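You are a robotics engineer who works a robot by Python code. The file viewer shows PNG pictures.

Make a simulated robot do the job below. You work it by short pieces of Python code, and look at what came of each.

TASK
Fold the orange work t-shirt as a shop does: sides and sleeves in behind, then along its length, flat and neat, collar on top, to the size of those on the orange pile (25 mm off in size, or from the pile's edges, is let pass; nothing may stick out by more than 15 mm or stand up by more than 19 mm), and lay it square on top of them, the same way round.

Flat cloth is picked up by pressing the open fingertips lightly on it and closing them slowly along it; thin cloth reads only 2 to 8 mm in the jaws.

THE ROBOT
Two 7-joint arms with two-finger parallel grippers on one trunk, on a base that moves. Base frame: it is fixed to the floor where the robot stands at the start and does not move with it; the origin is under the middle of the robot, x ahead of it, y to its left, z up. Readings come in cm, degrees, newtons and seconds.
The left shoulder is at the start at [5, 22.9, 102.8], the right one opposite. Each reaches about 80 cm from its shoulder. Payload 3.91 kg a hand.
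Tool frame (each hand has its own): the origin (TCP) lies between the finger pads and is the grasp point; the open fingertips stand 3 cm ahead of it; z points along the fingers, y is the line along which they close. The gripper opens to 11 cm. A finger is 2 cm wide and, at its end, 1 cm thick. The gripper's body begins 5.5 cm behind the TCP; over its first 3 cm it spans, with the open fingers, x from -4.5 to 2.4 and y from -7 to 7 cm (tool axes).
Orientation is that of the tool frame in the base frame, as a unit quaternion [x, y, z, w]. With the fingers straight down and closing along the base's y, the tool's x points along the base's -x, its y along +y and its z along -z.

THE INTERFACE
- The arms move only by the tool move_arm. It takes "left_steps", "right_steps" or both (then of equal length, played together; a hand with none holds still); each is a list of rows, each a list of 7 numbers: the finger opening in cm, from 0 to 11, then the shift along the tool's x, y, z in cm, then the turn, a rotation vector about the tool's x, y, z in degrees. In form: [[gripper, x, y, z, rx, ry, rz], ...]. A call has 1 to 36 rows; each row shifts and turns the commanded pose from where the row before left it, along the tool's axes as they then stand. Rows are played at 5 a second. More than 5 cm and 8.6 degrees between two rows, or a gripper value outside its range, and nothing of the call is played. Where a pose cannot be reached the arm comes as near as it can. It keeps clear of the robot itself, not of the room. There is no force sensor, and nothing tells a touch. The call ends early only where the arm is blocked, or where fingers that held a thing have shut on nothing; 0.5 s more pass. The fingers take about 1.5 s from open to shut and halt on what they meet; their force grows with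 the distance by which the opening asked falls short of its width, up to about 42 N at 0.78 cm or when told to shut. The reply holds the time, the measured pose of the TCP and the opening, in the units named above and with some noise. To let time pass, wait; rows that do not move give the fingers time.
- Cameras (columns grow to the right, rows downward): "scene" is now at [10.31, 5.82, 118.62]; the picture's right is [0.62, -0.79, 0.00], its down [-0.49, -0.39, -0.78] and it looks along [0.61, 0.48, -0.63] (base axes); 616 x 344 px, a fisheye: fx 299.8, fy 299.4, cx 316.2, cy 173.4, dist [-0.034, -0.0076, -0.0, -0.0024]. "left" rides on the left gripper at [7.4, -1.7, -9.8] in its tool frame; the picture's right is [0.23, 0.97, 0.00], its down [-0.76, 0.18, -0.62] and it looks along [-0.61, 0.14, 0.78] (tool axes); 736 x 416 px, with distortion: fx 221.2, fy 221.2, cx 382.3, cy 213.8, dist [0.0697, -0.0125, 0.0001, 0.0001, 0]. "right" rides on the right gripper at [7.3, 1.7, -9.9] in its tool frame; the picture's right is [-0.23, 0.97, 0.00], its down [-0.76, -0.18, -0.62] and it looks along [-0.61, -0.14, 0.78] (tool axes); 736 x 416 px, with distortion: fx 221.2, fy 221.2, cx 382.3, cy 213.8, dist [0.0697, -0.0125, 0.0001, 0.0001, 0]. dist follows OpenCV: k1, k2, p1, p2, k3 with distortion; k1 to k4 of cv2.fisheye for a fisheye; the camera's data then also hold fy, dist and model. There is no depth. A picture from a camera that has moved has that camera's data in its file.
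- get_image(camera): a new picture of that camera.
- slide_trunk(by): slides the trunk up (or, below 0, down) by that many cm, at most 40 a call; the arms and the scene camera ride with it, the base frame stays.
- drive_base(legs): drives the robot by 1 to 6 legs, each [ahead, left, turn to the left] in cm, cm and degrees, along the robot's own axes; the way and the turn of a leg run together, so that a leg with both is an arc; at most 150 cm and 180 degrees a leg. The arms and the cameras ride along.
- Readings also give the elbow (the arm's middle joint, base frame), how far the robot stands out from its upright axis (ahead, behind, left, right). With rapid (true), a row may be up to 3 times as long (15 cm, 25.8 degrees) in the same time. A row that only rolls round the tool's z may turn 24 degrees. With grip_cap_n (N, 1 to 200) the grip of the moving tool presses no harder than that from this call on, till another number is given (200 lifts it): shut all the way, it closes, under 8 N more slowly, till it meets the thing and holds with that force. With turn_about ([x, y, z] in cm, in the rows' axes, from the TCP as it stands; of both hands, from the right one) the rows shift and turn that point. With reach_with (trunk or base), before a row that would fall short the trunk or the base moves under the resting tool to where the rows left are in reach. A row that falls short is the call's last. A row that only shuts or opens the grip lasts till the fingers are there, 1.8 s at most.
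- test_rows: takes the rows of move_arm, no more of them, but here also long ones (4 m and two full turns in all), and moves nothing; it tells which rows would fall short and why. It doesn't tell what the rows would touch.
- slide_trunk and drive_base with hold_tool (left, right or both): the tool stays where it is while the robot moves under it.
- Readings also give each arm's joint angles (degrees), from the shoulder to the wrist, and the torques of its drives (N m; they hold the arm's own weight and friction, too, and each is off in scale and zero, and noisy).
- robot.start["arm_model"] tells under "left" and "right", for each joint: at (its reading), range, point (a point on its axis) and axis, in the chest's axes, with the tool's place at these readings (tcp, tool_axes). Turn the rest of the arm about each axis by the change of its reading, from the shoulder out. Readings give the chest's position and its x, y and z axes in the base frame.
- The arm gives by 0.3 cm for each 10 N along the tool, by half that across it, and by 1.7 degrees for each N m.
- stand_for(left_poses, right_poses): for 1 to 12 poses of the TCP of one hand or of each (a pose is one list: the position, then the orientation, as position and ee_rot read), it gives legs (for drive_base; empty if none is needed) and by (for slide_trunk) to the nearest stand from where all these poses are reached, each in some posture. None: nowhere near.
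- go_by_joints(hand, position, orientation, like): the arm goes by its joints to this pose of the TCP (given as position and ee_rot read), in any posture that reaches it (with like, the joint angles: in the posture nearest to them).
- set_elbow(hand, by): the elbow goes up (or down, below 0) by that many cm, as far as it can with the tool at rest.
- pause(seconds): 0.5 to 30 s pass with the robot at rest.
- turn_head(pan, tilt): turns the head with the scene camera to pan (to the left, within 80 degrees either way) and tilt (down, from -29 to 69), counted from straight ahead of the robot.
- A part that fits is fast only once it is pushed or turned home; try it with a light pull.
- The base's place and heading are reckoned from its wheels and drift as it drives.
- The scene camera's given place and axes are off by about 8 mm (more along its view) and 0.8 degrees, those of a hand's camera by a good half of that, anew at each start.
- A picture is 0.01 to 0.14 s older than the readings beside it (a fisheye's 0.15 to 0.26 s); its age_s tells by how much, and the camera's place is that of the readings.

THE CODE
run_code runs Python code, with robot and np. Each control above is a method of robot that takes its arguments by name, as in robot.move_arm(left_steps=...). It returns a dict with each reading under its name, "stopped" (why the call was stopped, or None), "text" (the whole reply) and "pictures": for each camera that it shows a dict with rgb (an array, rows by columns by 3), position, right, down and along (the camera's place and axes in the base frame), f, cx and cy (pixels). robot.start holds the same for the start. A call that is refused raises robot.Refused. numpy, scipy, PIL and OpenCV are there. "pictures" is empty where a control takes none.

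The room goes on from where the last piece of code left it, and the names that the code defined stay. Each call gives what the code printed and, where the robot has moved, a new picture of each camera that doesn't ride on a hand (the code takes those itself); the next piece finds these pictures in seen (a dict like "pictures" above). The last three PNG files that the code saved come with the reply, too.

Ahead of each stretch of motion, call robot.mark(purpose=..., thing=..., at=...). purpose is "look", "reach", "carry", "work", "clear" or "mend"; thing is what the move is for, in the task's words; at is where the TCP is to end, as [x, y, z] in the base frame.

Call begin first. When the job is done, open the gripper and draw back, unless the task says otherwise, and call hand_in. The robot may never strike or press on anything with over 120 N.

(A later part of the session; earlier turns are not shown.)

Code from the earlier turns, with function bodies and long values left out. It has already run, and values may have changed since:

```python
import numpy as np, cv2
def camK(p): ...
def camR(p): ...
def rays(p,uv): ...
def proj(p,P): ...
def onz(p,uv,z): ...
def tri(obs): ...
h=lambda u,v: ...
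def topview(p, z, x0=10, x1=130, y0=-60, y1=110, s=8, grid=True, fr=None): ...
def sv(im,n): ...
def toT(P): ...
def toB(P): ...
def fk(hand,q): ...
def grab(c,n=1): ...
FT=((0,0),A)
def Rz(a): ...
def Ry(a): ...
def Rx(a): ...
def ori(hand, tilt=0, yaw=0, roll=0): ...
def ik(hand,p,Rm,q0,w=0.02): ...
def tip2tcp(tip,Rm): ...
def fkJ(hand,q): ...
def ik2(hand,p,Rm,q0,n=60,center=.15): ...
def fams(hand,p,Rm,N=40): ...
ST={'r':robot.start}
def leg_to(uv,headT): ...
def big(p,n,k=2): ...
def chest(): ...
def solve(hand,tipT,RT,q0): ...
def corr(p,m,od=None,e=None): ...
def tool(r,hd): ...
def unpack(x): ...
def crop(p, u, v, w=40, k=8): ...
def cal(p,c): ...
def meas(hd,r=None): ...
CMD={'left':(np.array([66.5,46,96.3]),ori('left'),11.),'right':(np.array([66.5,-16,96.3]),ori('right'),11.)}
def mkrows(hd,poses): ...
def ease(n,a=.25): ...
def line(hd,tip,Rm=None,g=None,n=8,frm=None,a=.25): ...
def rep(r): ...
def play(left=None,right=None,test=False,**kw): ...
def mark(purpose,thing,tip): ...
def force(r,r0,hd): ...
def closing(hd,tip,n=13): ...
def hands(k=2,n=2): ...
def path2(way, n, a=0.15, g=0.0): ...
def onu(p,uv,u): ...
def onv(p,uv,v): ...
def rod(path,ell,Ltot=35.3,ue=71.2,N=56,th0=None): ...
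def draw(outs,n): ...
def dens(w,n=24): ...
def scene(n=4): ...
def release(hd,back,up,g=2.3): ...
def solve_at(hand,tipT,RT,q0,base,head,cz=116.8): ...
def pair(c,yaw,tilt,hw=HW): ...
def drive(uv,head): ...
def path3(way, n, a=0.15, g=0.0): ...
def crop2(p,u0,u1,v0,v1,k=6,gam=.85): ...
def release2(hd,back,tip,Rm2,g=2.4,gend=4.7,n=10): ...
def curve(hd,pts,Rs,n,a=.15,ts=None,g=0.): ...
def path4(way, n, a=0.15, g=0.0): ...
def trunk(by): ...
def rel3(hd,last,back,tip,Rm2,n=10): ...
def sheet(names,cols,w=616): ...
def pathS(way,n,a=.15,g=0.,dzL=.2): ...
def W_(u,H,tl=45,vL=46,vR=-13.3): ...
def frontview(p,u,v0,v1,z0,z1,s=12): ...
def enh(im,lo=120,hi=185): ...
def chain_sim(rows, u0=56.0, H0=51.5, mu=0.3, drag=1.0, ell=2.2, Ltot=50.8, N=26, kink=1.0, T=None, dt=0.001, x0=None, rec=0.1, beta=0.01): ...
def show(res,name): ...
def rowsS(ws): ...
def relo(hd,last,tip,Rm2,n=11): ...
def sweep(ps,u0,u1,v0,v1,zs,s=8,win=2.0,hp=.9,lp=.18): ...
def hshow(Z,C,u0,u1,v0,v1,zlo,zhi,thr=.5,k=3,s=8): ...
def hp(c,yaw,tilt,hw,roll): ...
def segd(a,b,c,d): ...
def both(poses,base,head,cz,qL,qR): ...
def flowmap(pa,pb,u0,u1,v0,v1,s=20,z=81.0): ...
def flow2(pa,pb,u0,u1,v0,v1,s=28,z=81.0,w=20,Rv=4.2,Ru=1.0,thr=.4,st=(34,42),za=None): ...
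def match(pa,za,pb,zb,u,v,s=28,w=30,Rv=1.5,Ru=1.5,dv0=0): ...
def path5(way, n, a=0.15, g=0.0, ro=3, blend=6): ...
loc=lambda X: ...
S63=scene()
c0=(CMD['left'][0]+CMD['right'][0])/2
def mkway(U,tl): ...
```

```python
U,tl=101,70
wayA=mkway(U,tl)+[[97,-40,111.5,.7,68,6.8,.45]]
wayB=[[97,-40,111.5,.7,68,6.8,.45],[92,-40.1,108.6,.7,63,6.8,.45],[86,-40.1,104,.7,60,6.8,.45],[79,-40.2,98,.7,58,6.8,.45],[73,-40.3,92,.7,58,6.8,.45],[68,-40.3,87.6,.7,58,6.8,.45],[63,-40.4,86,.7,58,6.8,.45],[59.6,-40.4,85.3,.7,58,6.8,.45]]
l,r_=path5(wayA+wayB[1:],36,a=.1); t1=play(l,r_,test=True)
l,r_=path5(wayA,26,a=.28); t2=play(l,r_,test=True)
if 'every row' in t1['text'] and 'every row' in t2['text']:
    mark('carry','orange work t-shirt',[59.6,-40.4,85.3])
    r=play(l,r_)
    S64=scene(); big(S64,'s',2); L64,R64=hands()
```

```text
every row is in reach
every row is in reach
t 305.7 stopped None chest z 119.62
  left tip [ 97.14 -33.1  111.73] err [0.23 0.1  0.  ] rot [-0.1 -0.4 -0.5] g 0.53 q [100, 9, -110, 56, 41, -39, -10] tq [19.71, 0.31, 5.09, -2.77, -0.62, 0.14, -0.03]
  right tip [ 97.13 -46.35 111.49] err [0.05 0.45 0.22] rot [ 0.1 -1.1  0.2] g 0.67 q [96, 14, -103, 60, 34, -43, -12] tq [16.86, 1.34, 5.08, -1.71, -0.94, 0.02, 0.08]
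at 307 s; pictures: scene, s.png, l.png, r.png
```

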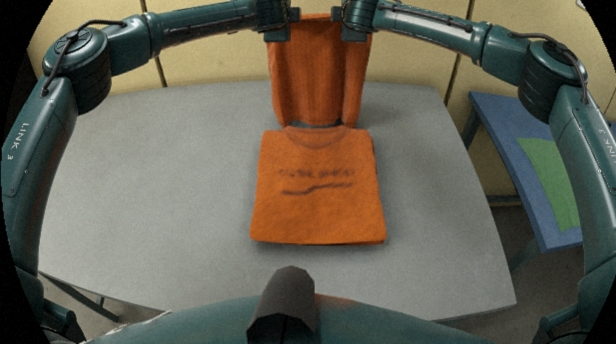

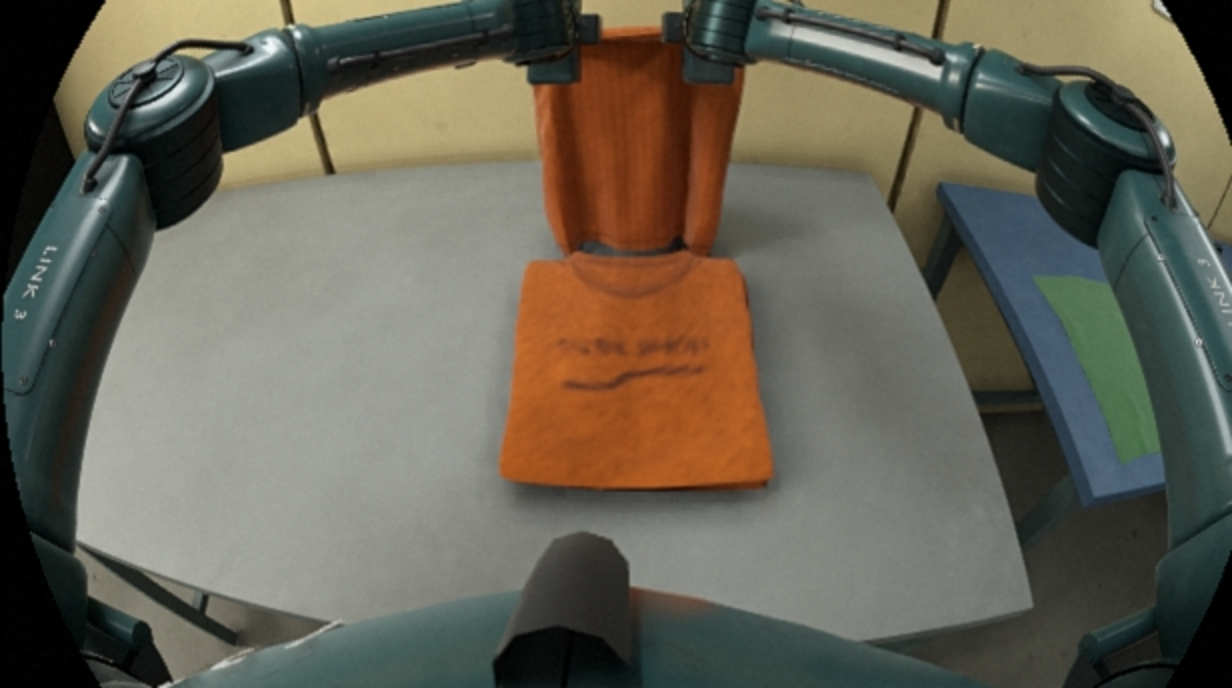

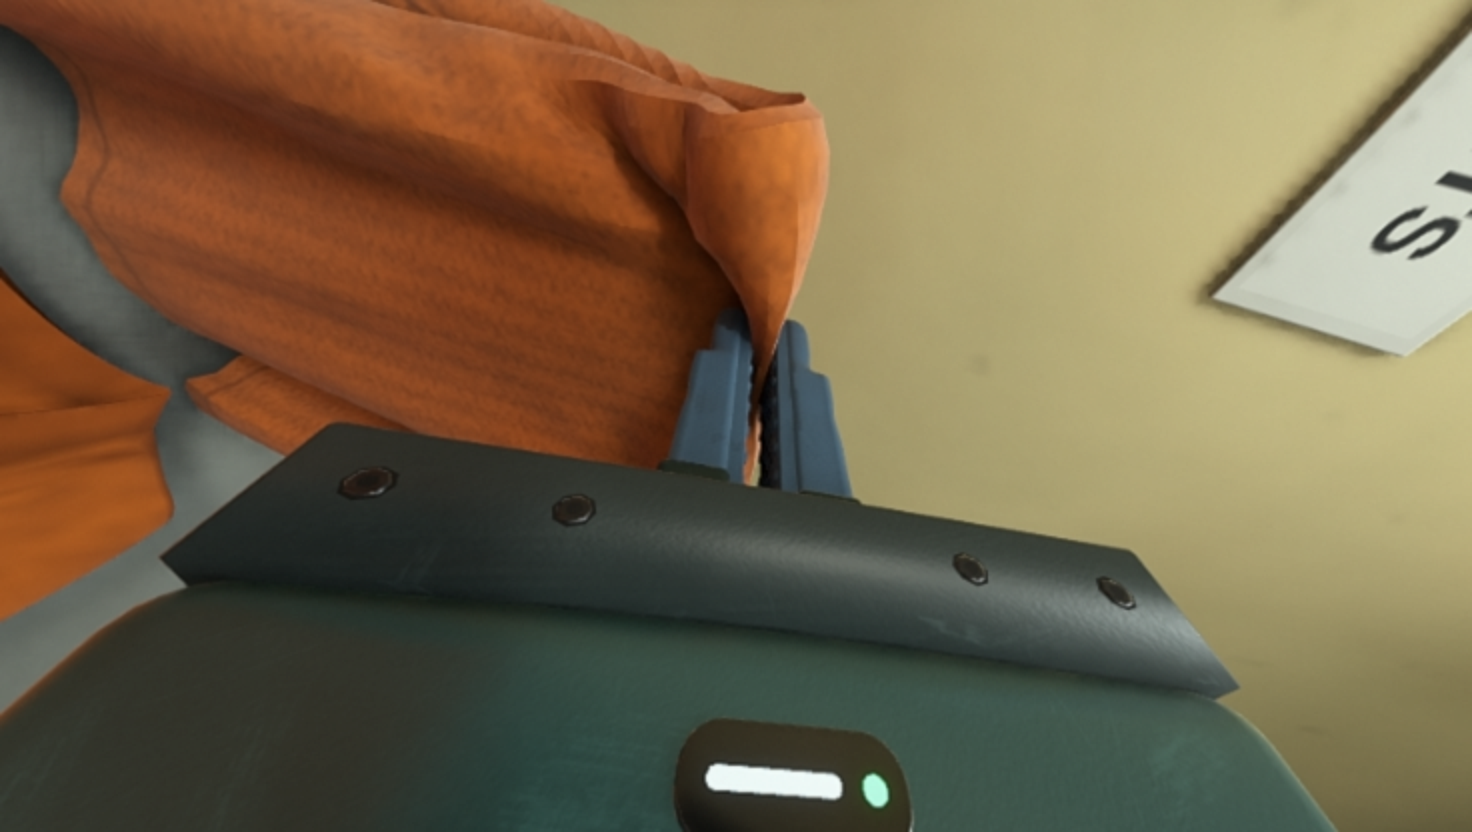

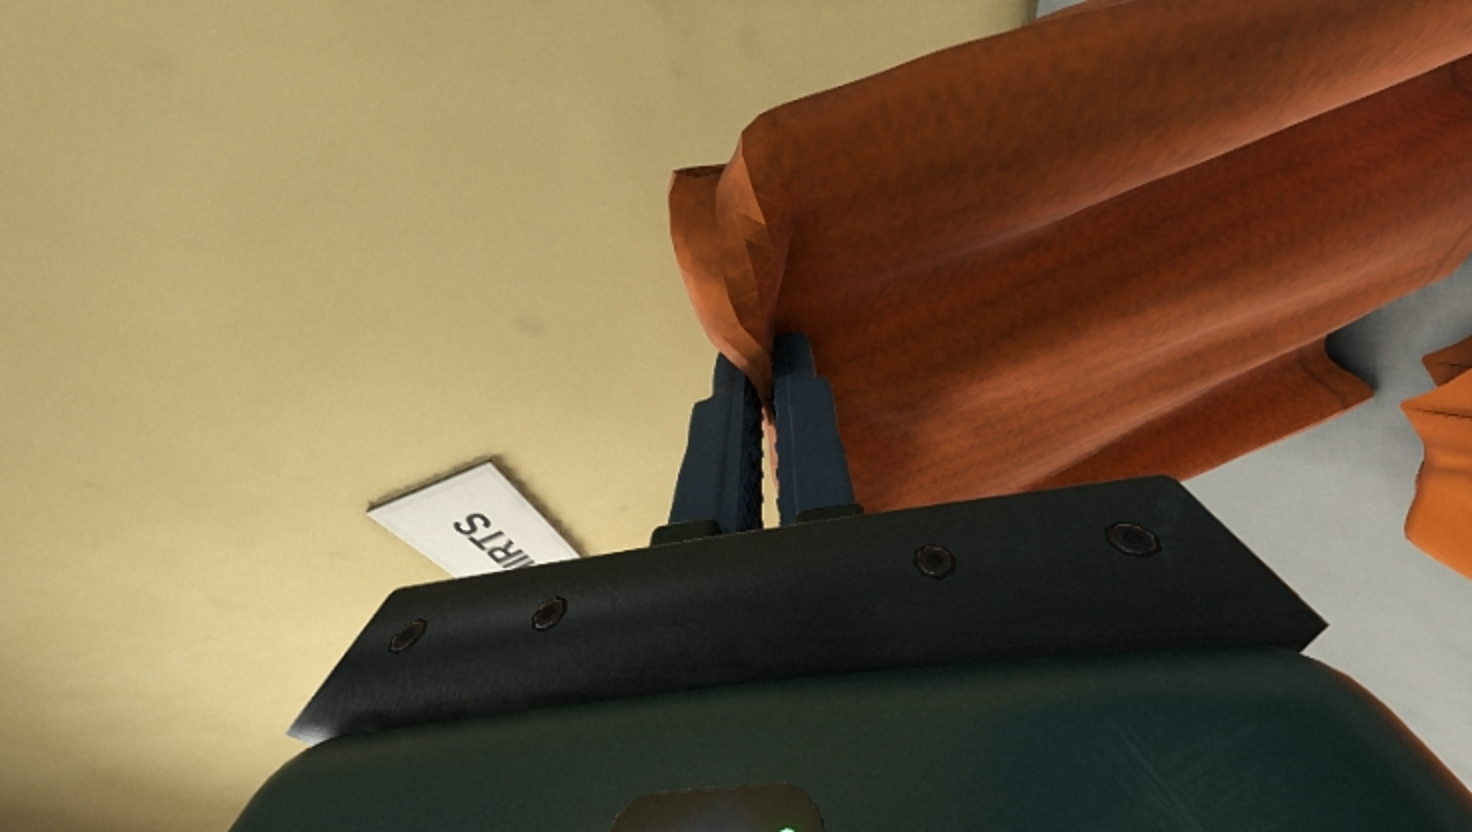

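```python
for z in (80,81,82,83):
    print(z,'right corner',toT(onz(L64,[h(188,383)],z))[0].round(1),'left corner',toT(onz(R64,[h(1374,394)],z))[0].round(1),'mid',toT(onz(L64,[h(62,195)],z))[0].round(1), 'scene mid',toT(onz(S64,[h(625,250)],z))[0].round(1))
X,e=tri([(L64,h(62,195)),(R64,h(1465,265))]); print(toT(X),e)
X,e=tri([(L64,h(62,195)),(S64,h(615,250))]); print(toT(X),e)
X,e=tri([(L64,h(188,383)),(S64,h(697,254))]); print(toT(X),e)
X,e=tri([(R64,h(1374,394)),(S64,h(566,254))]); print(toT(X),e)
print('pile collar tips',toT(onz(L64,[h(170,392)],83.3))[0].round(1),toT(onz(R64,[h(1402,405)],83.3))[0].round(1))
sv(crop2(S64,500,780,160,330,k=10),'a')
```

```text
80 right corner [ 95.1 -49.3  80. ] left corner [ 93.5 -31.2  80. ] mid [ 95.5 -39.1  80. ] scene mid [ 95.2 -38.8  80. ]
81 right corner [ 94.8 -48.6  81. ] left corner [ 93.2 -31.9  81. ] mid [ 95.2 -38.8  81. ] scene mid [ 93.9 -38.9  81. ]
82 right corner [ 94.5 -48.   82. ] left corner [ 93.  -32.6  82. ] mid [ 94.9 -38.4  82. ] scene mid [ 92.7 -38.9  82. ]
83 right corner [ 94.2 -47.3  83. ] left corner [ 92.8 -33.2  83. ] mid [ 94.6 -38.   83. ] scene mid [ 91.5 -39.   83. ]
[ 94.47 -38.74  80.99] [0.7, 0.7]
[ 94.84 -38.08  80.82] [0.77, 0.77]
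[ 94.98 -49.13  79.83] [0.24, 0.24]
[ 93.6  -30.94  80.21] [0.38, 0.38]
pile collar tips [ 93.4 -47.2  83.3] [ 91.7 -33.4  83.3]
at 307 s; pictures: a.png
```

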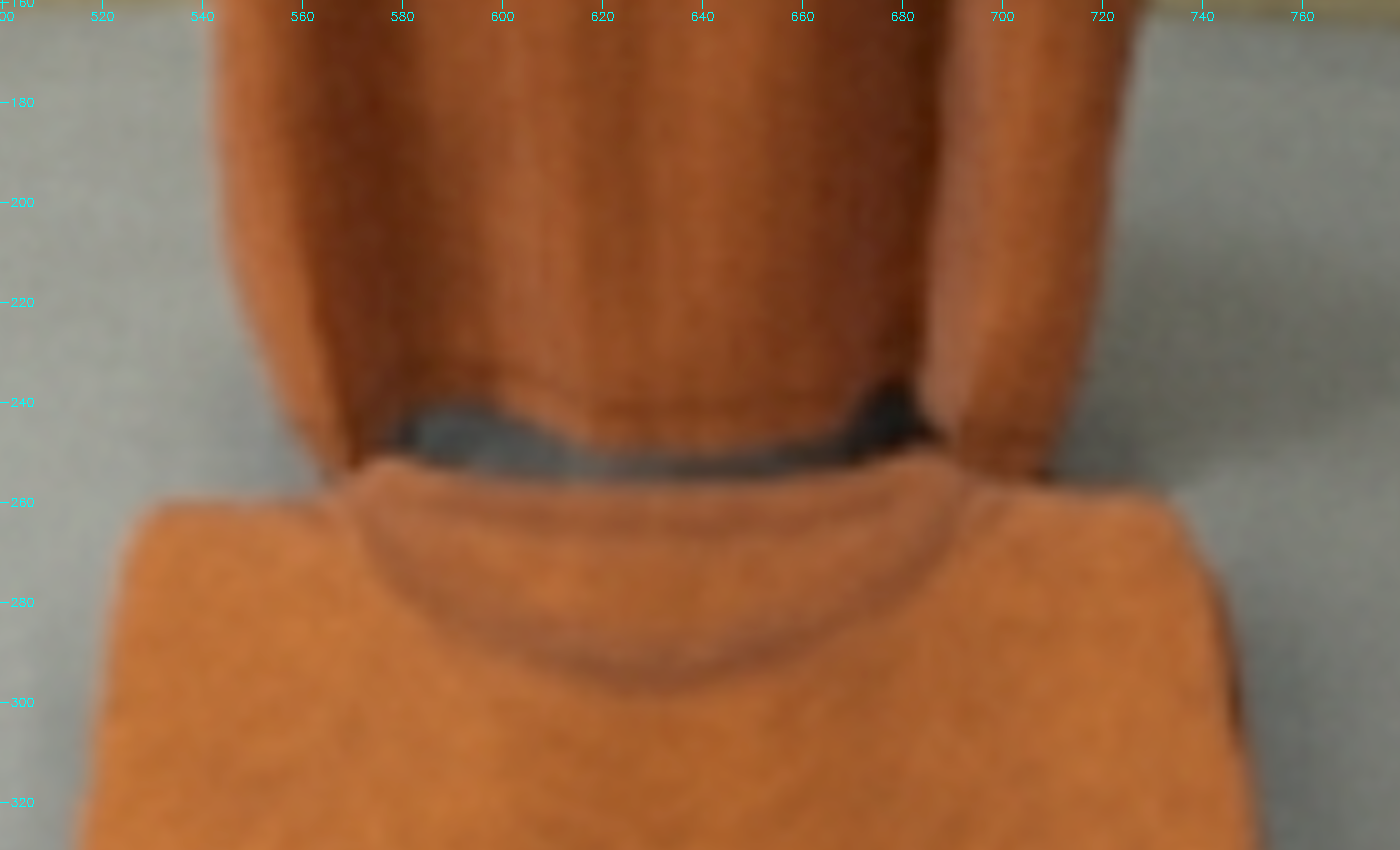

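```python
wayB1=[[97,-40,111.5,.7,68,6.8,.45],[92.5,-40.1,109.6,.7,63,6.8,.45],[88,-40.1,106.8,.7,60,6.8,.45],[84,-40.1,103.6,.7,58,6.8,.45]]
l,r_=path5(wayB1,13,a=.25); t=play(l,r_,test=True)
if 'every row' in t['text']:
    r=play(l,r_)
    S65=scene(); big(S65,'s',2); L65,R65=hands()
```

```text
every row is in reach
t 309.4 stopped None chest z 119.58
  left tip [ 84.14 -33.08 103.73] err [ 0.22  0.22 -0.1 ] rot [-0.1 -0.6 -0.5] g 0.53 q [100, 22, -112, 92, 36, -57, 4] tq [16.51, -0.82, 6.5, -2.11, -0.67, -0.16, -0.01]
  right tip [ 84.22 -46.43 103.48] err [0.13 0.47 0.1 ] rot [ 0.3 -1.  -0. ] g 0.67 q [96, 26, -106, 94, 32, -61, 1] tq [13.81, 1.19, 5.83, -1.06, -0.85, -0.24, 0.09]
at 310 s; pictures: scene, s.png, l.png, r.png
```

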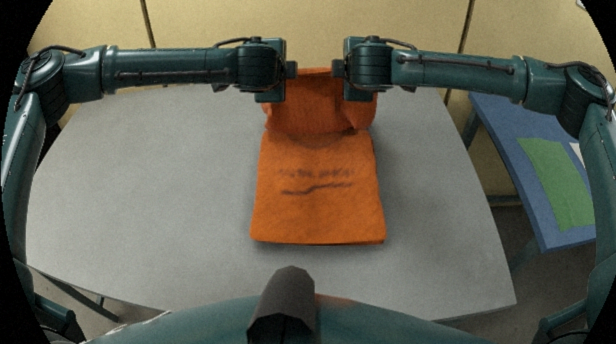

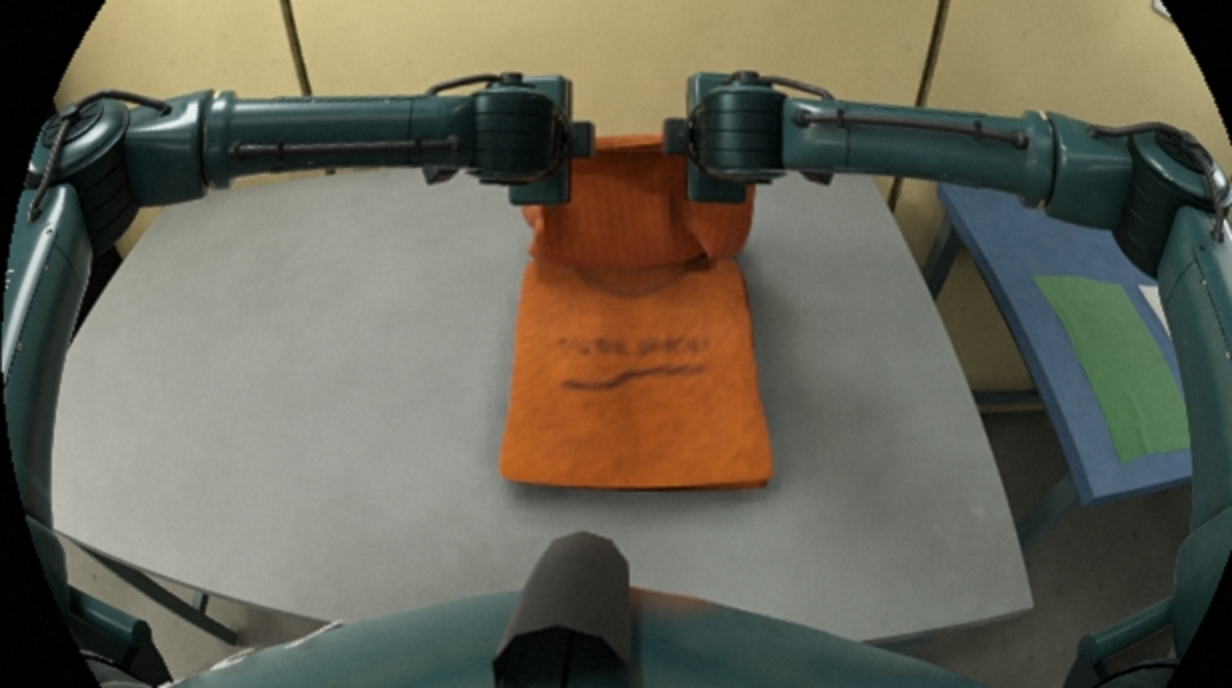

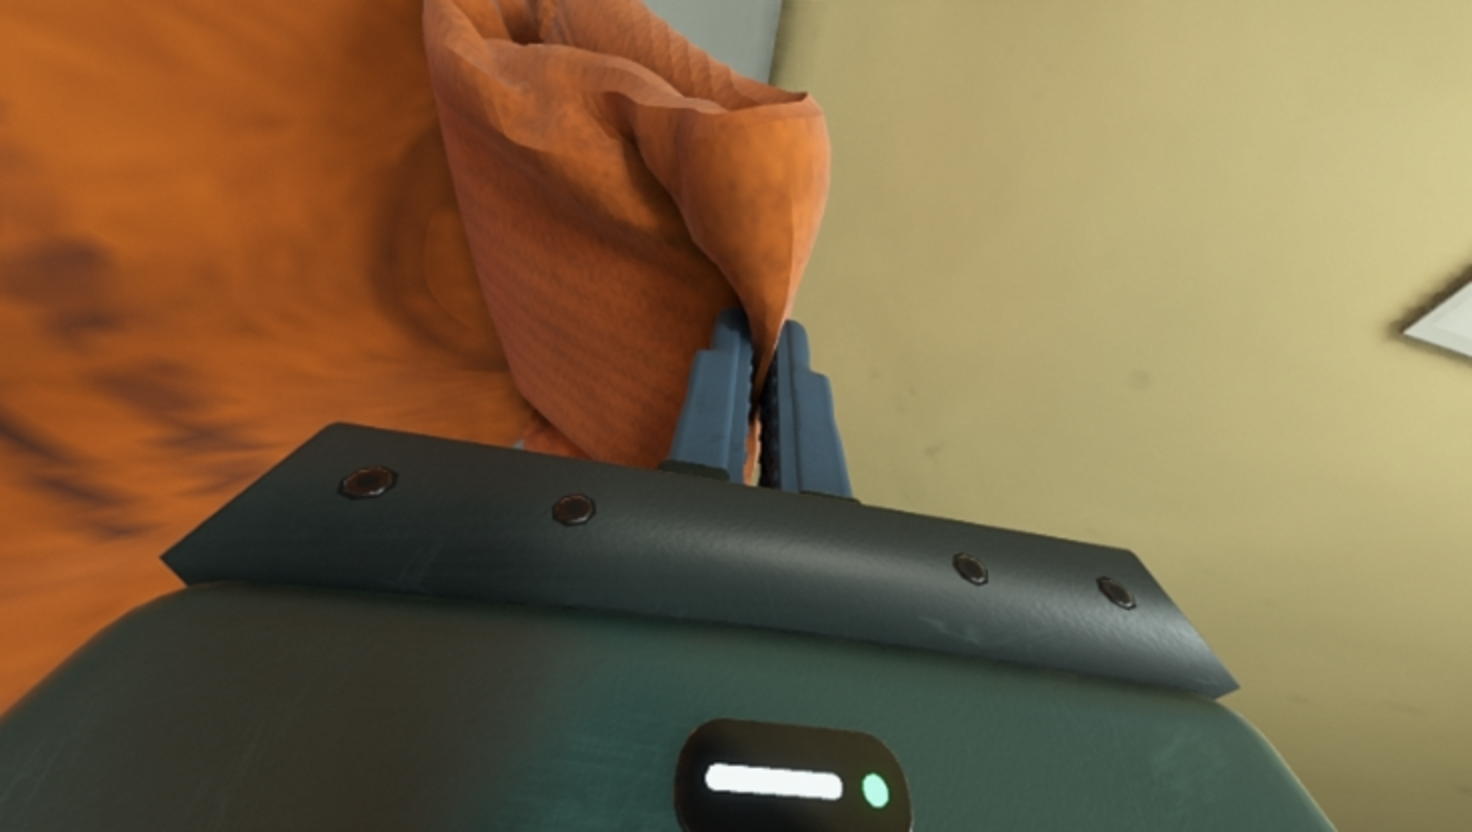

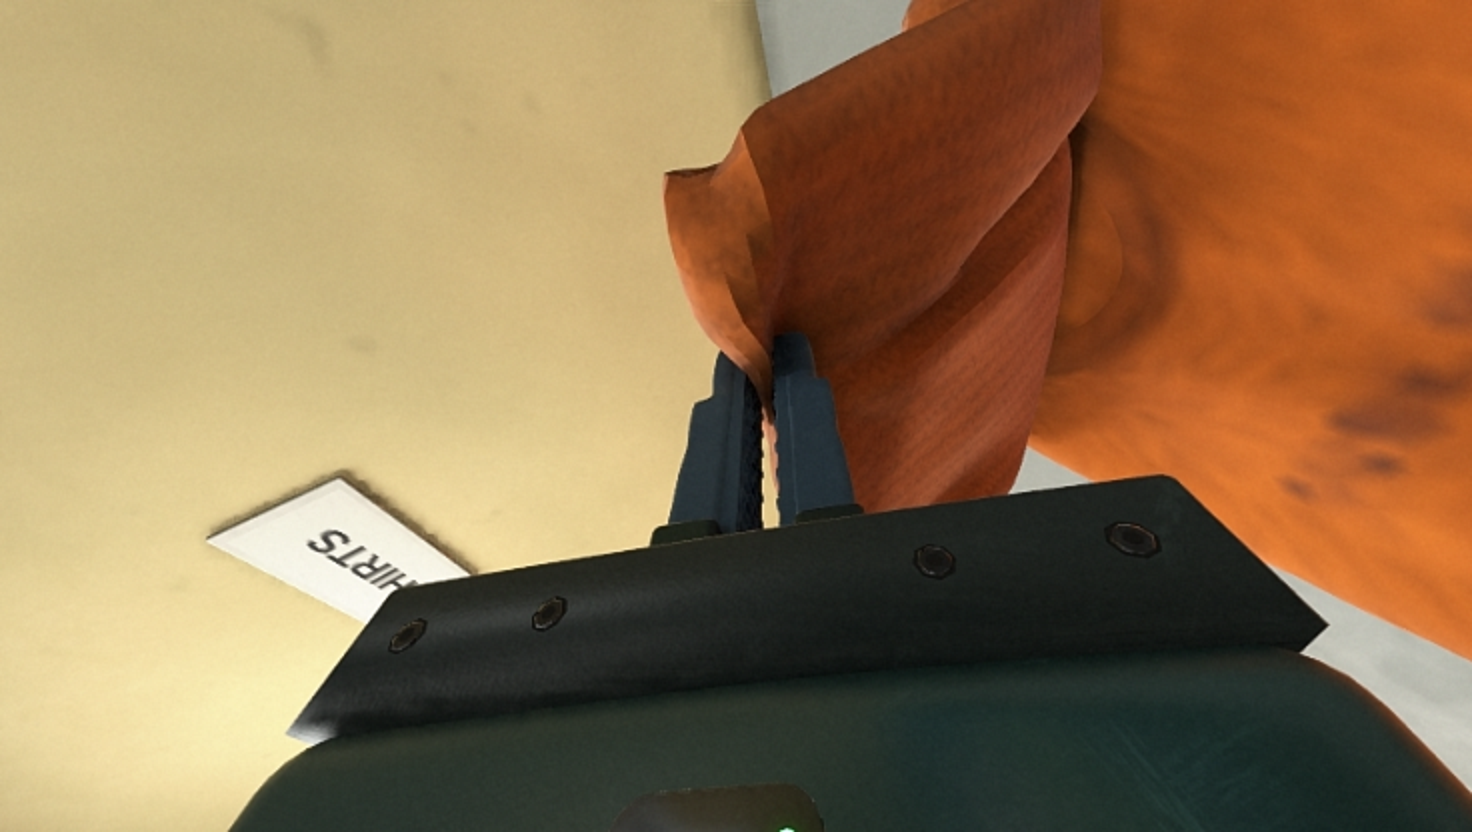

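```python
wayB2=[[84,-40.1,103.6,.7,58,6.8,.45],[78,-40.2,98.3,.7,58,6.8,.45],[72,-40.3,92.6,.7,58,6.8,.45],[67.5,-40.35,88.6,.7,58,6.8,.45],[63.5,-40.4,86.6,.7,58,6.8,.45]]
l,r_=path5(wayB2,20,a=.22); t=play(l,r_,test=True)
if 'every row' in t['text']:
    r=play(l,r_)
    S66=scene(); big(S66,'s',2); L66,R66=hands()
```

```text
every row is in reach
t 314.1 stopped None chest z 119.47
  left tip [ 63.79 -33.26  86.59] err [ 0.38  0.34 -0.24] rot [-0.  -0.3 -0.4] g 0.53 q [79, 22, -125, 119, 3, -87, 32] tq [11.79, -0.98, 4.79, 1.59, -0.49, -0.35, 0.02]
  right tip [ 63.96 -46.66  86.2 ] err [ 0.37  0.54 -0.18] rot [ 0.2 -1.   0.1] g 0.67 q [73, 26, -120, 120, -2, -88, 27] tq [9.71, 0.87, 3.85, 2.34, -0.79, -0.61, 0.06]
at 314 s; pictures: scene, s.png, l.png, r.png
```

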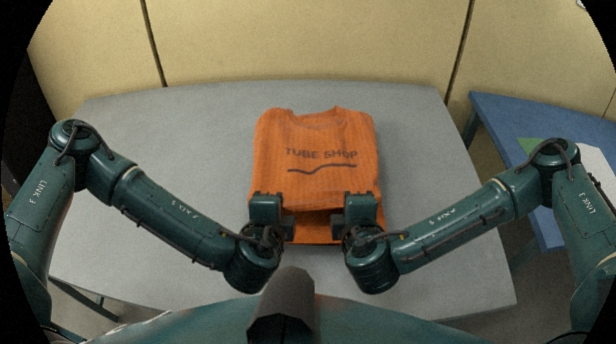

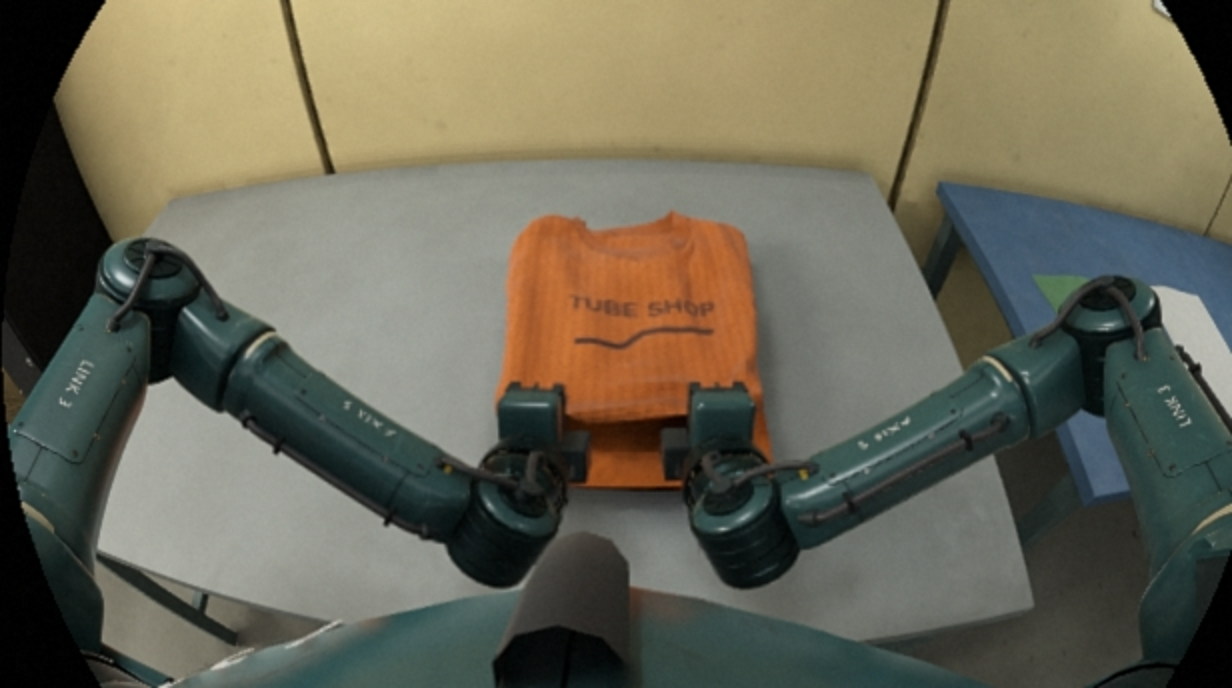

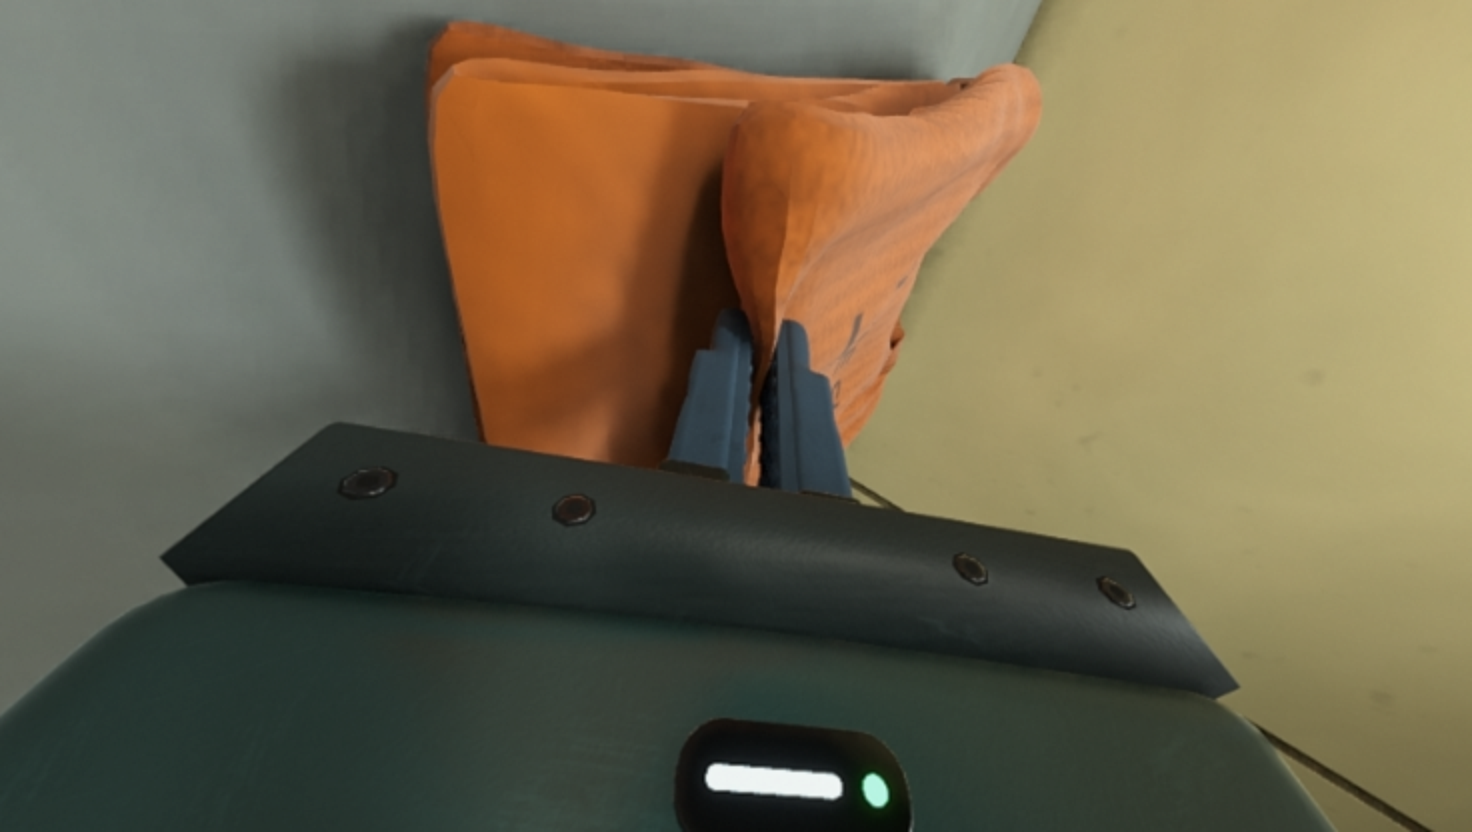

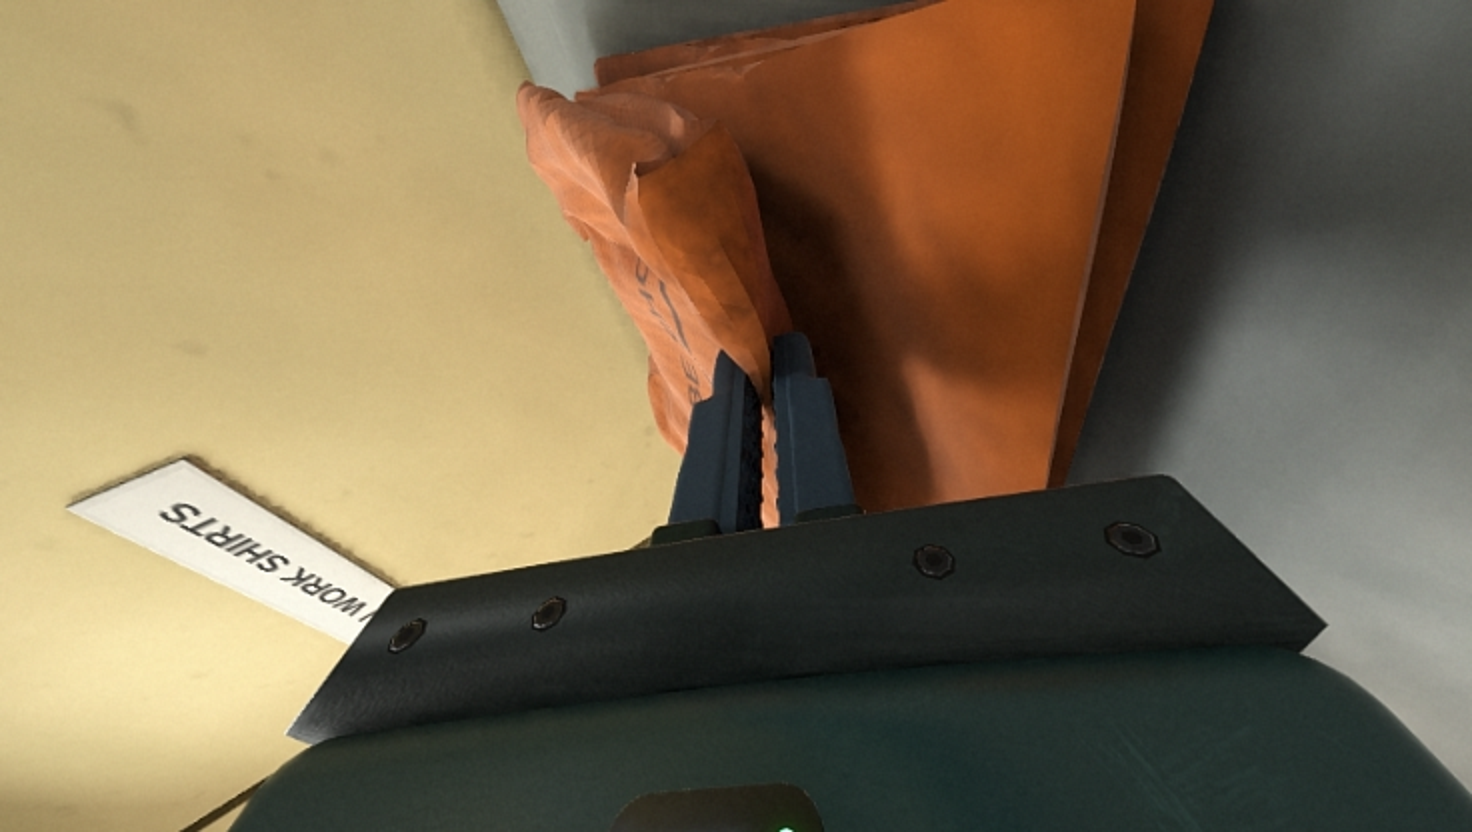

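```python
sv(crop2(S66,480,790,190,440,k=9),'a'); sv(crop2(L66,700,1080,30,470,k=6),'b'); sv(crop2(R66,480,860,30,470,k=6),'c')
```

```text
at 314 s; pictures: a.png, b.png, c.png
```

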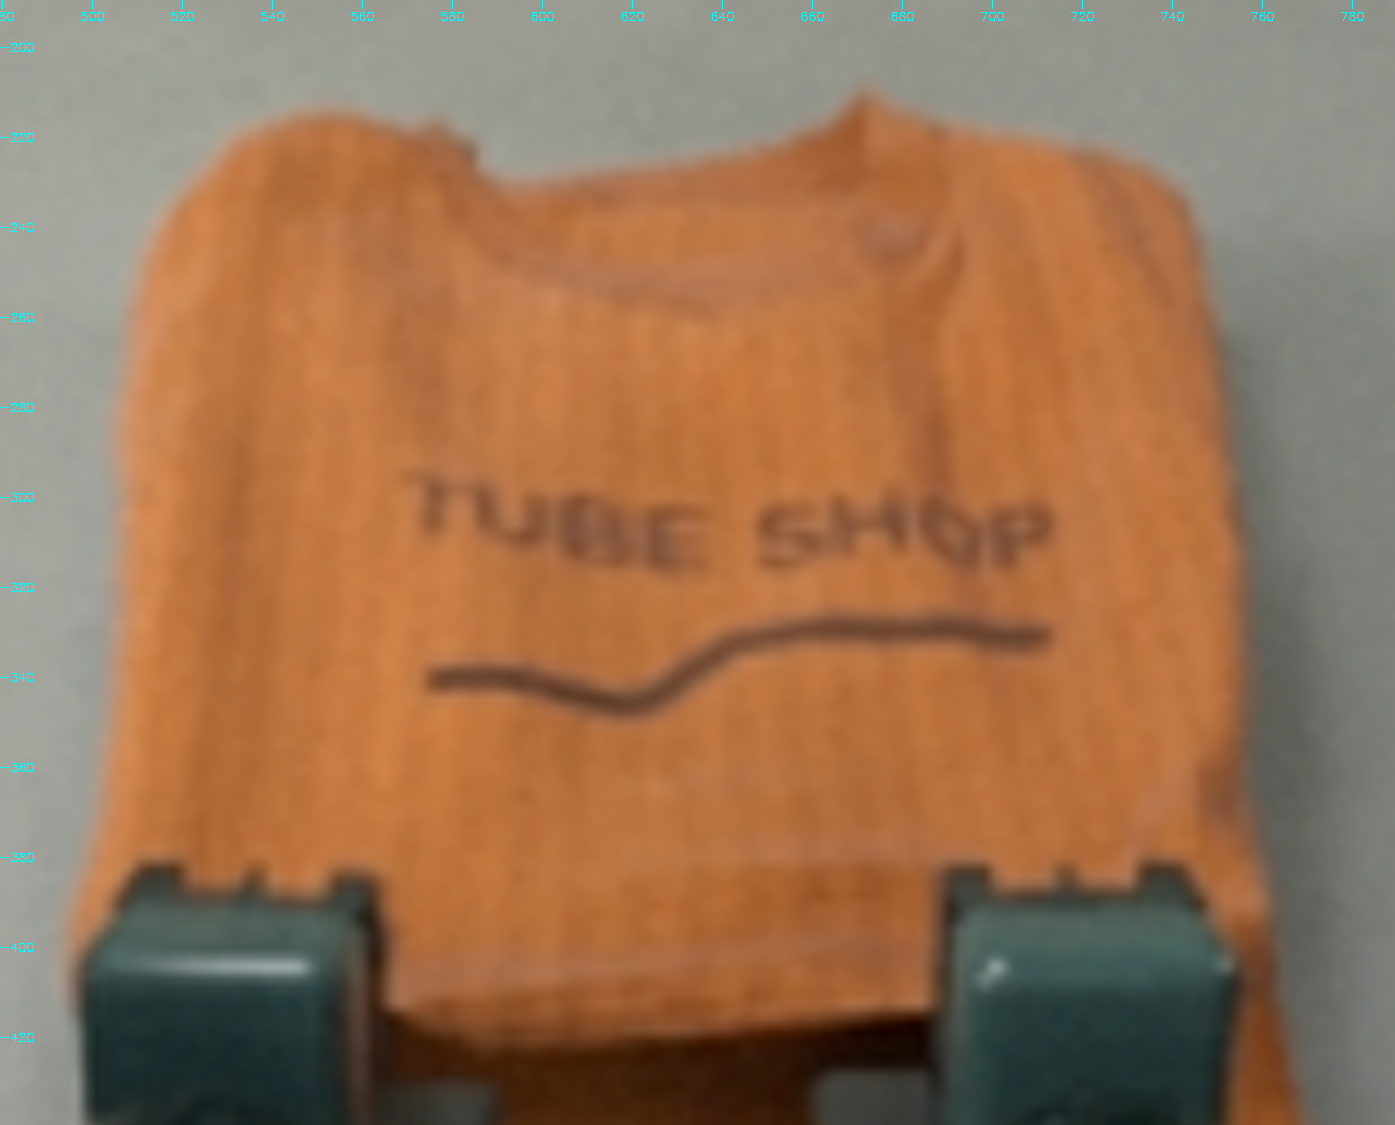

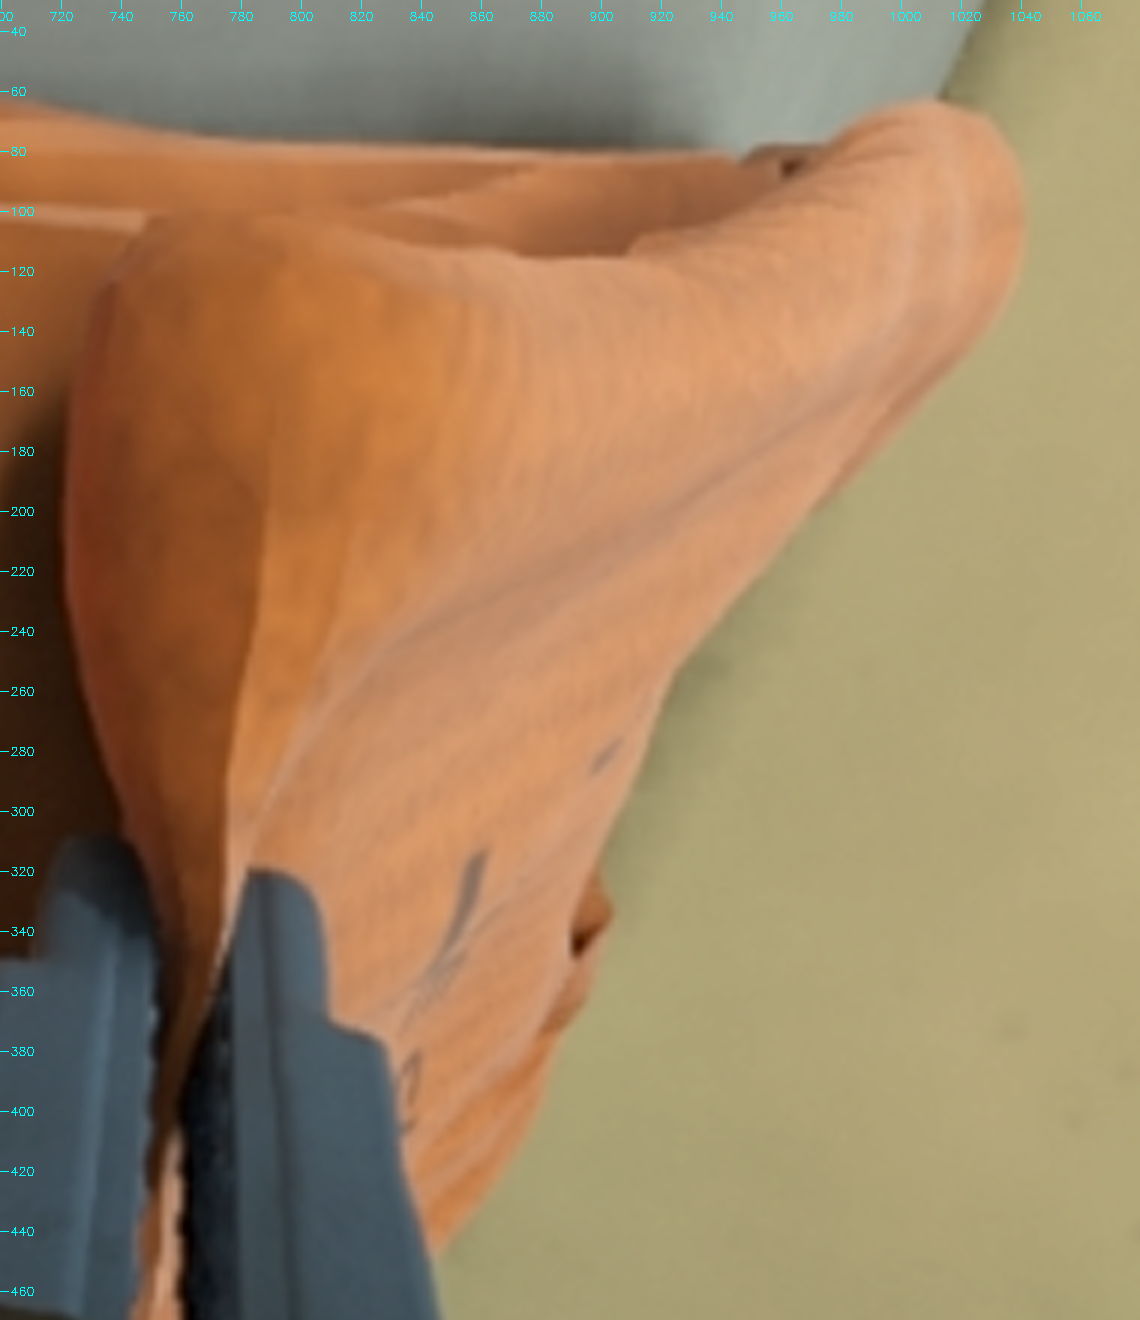

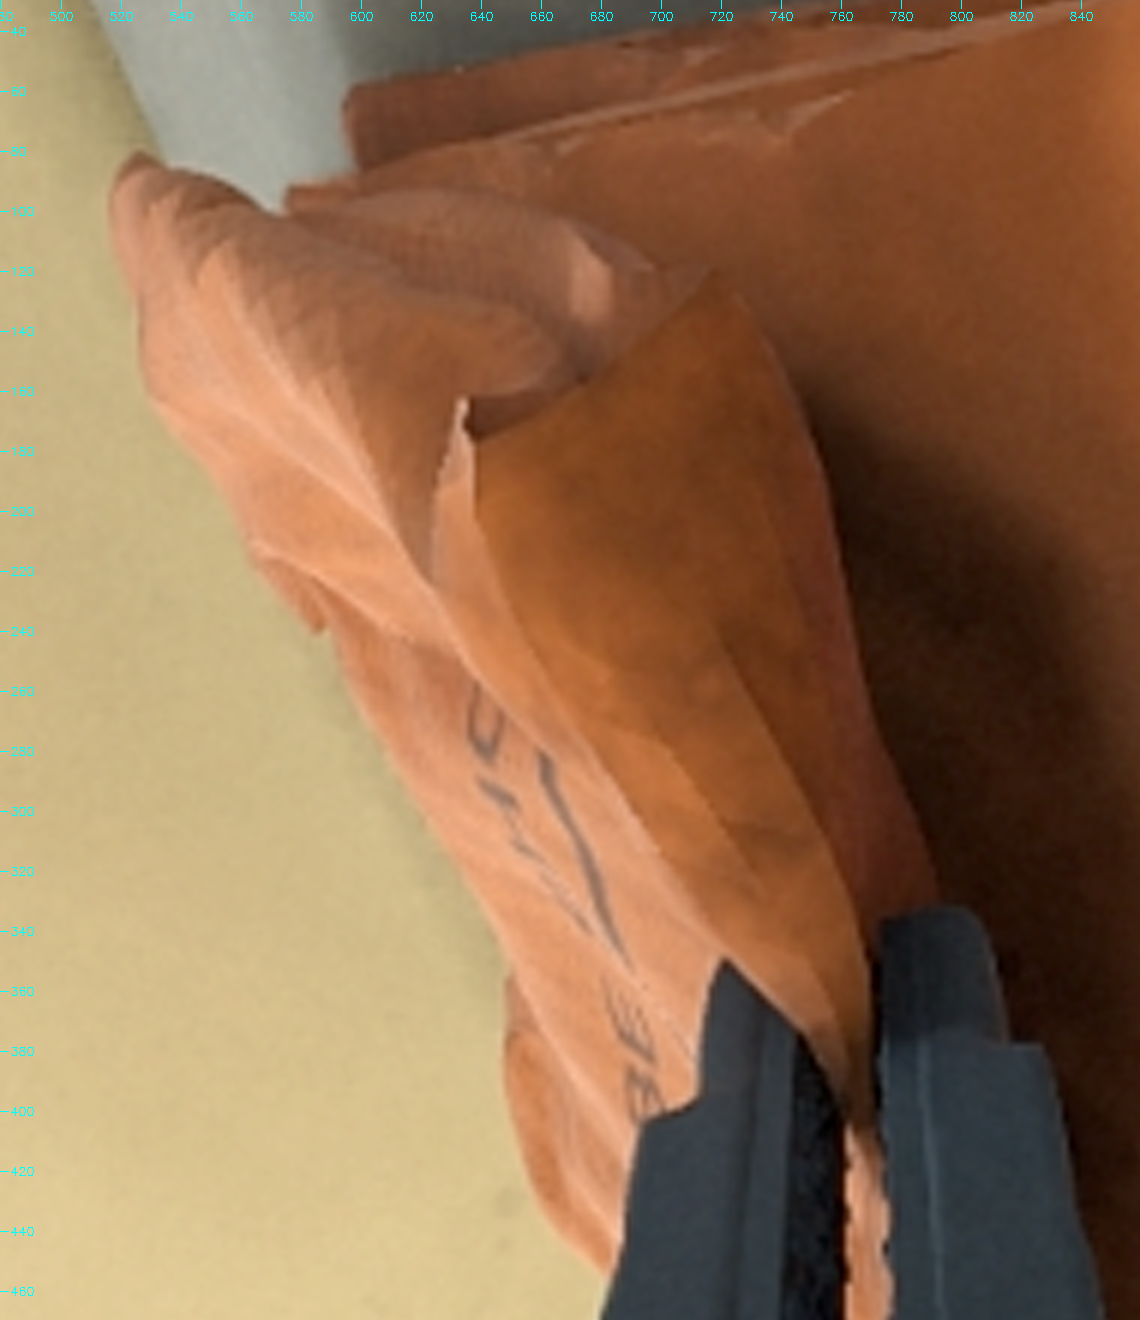

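```python
def T3(name,*obs):
    X,e=tri([(p,h(*uv)) for p,uv in obs]); print(name,toT(X).round(1),e); return toT(X)
T3('wave left end',(S66,(575,341)),(L66,(860,314)))
T3('wave right end',(S66,(712,331)),(R66,(660,281)))
T3('T',(S66,(574,297)),(L66,(905,277)))
T3('right collar tip L',(S66,(672,210)),(L66,(900,325)))
T3('right collar tip R',(S66,(672,210)),(R66,(586,240)))
T3('right collar tip LR',(L66,(900,325)),(R66,(586,240)))
T3('left shoulder top',(S66,(545,215)),(L66,(1035,125)))
T3('left shoulder top R',(S66,(548,215)),(R66,(655,425)))
T3('left shoulder LR',(L66,(1040,110)),(R66,(657,435)))
T3('left shoulder outer',(S66,(518,234)),(L66,(1010,63)))
T3('right shoulder outer',(S66,(744,236)),(R66,(524,80)))
T3('right shoulder top',(S66,(725,223)),(R66,(528,160)))
for z in (85,86,87):
    print(z,[toT(onz(S66,[h(*q)],z))[0].round(1)[:2] for q in [(512,250),(506,300),(503,360),(495,400),(746,245),(754,300),(757,350),(545,215),(590,230),(672,210),(720,223)]])
```

```text
wave left end [ 71.2 -34.3  87.5] [0.19, 0.19]
wave right end [ 72.5 -48.1  86.9] [0.83, 0.83]
T [ 77.3 -33.8  87.7] [0.06, 0.06]
right collar tip L [ 97.6 -45.   85.4] [0.34, 0.34]
right collar tip R [ 96.3 -44.6  85.6] [0.69, 0.69]
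right collar tip LR [ 96.  -44.1  85.6] [0.25, 0.25]
left shoulder top [ 92.7 -27.8  88.2] [0.81, 0.81]
left shoulder top R [ 90.4 -28.7  88.6] [0.95, 0.95]
left shoulder LR [ 90.7 -26.3  88.4] [0.06, 0.06]
left shoulder outer [ 92.  -24.7  85.3] [0.06, 0.06]
right shoulder outer [ 92.4 -54.6  84.9] [0.13, 0.13]
right shoulder top [ 91.7 -51.3  87.2] [0.59, 0.59]
85 [array([ 89. , -24.4]), array([ 79.6, -25.3]), array([ 70.4, -26.5]), array([ 65. , -26.5]), array([ 90.4, -54.7]), array([ 80.1, -54.5]), array([ 72.2, -53.9]), array([ 96.6, -27.8]), array([ 93.1, -34.3]), array([ 97.9, -45.3]), array([ 95.1, -51.7])]
86 [array([ 87.7, -24.8]), array([ 78.6, -25.6]), array([ 69.5, -26.8]), array([ 64.3, -26.8]), array([ 89.2, -54.5]), array([ 79. , -54.2]), array([ 71.3, -53.6]), array([ 95.2, -28.1]), array([ 91.8, -34.4]), array([ 96.4, -45.2]), array([ 93.7, -51.5])]
87 [array([ 86.5, -25.1]), array([ 77.6, -25.9]), array([ 68.7, -27.1]), array([ 63.6, -27.1]), array([ 87.9, -54.2]), array([ 78. , -53.9]), array([ 70.5, -53.3]), array([ 93.8, -28.3]), array([ 90.5, -34.6]), array([ 95. , -45.1]), array([ 92.4, -51.3])]
at 314 s; pictures: none, as the robot has not moved
```

```python
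T3('near right lobe low',(S66,(761,394)),(R66,(716,119)))
T3('near right lobe up',(S66,(748,360)),(R66,(634,163)))
T3('near left lobe',(S66,(495,405)),(L66,(770,101)))
for nm,p,pts in (('L pile near edge',L66,[(436,130),(455,300),(482,430),(455,68),(500,82),(700,100)]),('R pile',R66,[(1133,10),(1090,230),(1050,480),(900,15),(700,68),(577,93)])):
    print(nm,[toT(onz(p,[h(*q)],83.3))[0].round(1)[:2] for q in pts])
print('fold between hands',[toT(onz(S66,[h(*q)],87.5))[0].round(1)[:2] for q in [(590,422),(640,420),(685,414)]])
a=topview(S66,86,50,102,-62,-18,s=18,fr=FT); b=topview(S64,83.3,50,102,-62,-18,s=18,fr=FT); sv(np.hstack([a,b]),'a')
```

```text
near right lobe low [ 65.9 -53.2  85.2] [0.33, 0.33]
near right lobe up [ 69.4 -52.2  86.5] [0.11, 0.11]
near left lobe [ 63.6 -27.1  85.8] [0.31, 0.31]
L pile near edge [array([ 57.4, -28.6]), array([ 57.1, -31.4]), array([ 57. , -34.9]), array([ 57.9, -27.8]), array([ 58.6, -27.9]), array([ 64. , -27.9])]
R pile [array([ 57.1, -53.6]), array([ 56.9, -51. ]), array([ 56.3, -45.3]), array([ 61., -54.]), array([ 69.6, -53.8]), array([ 86.7, -53.4])]
fold between hands [array([ 60.9, -36.6]), array([ 61.2, -41.2]), array([ 62. , -45.4])]
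at 314 s; pictures: a.png
```

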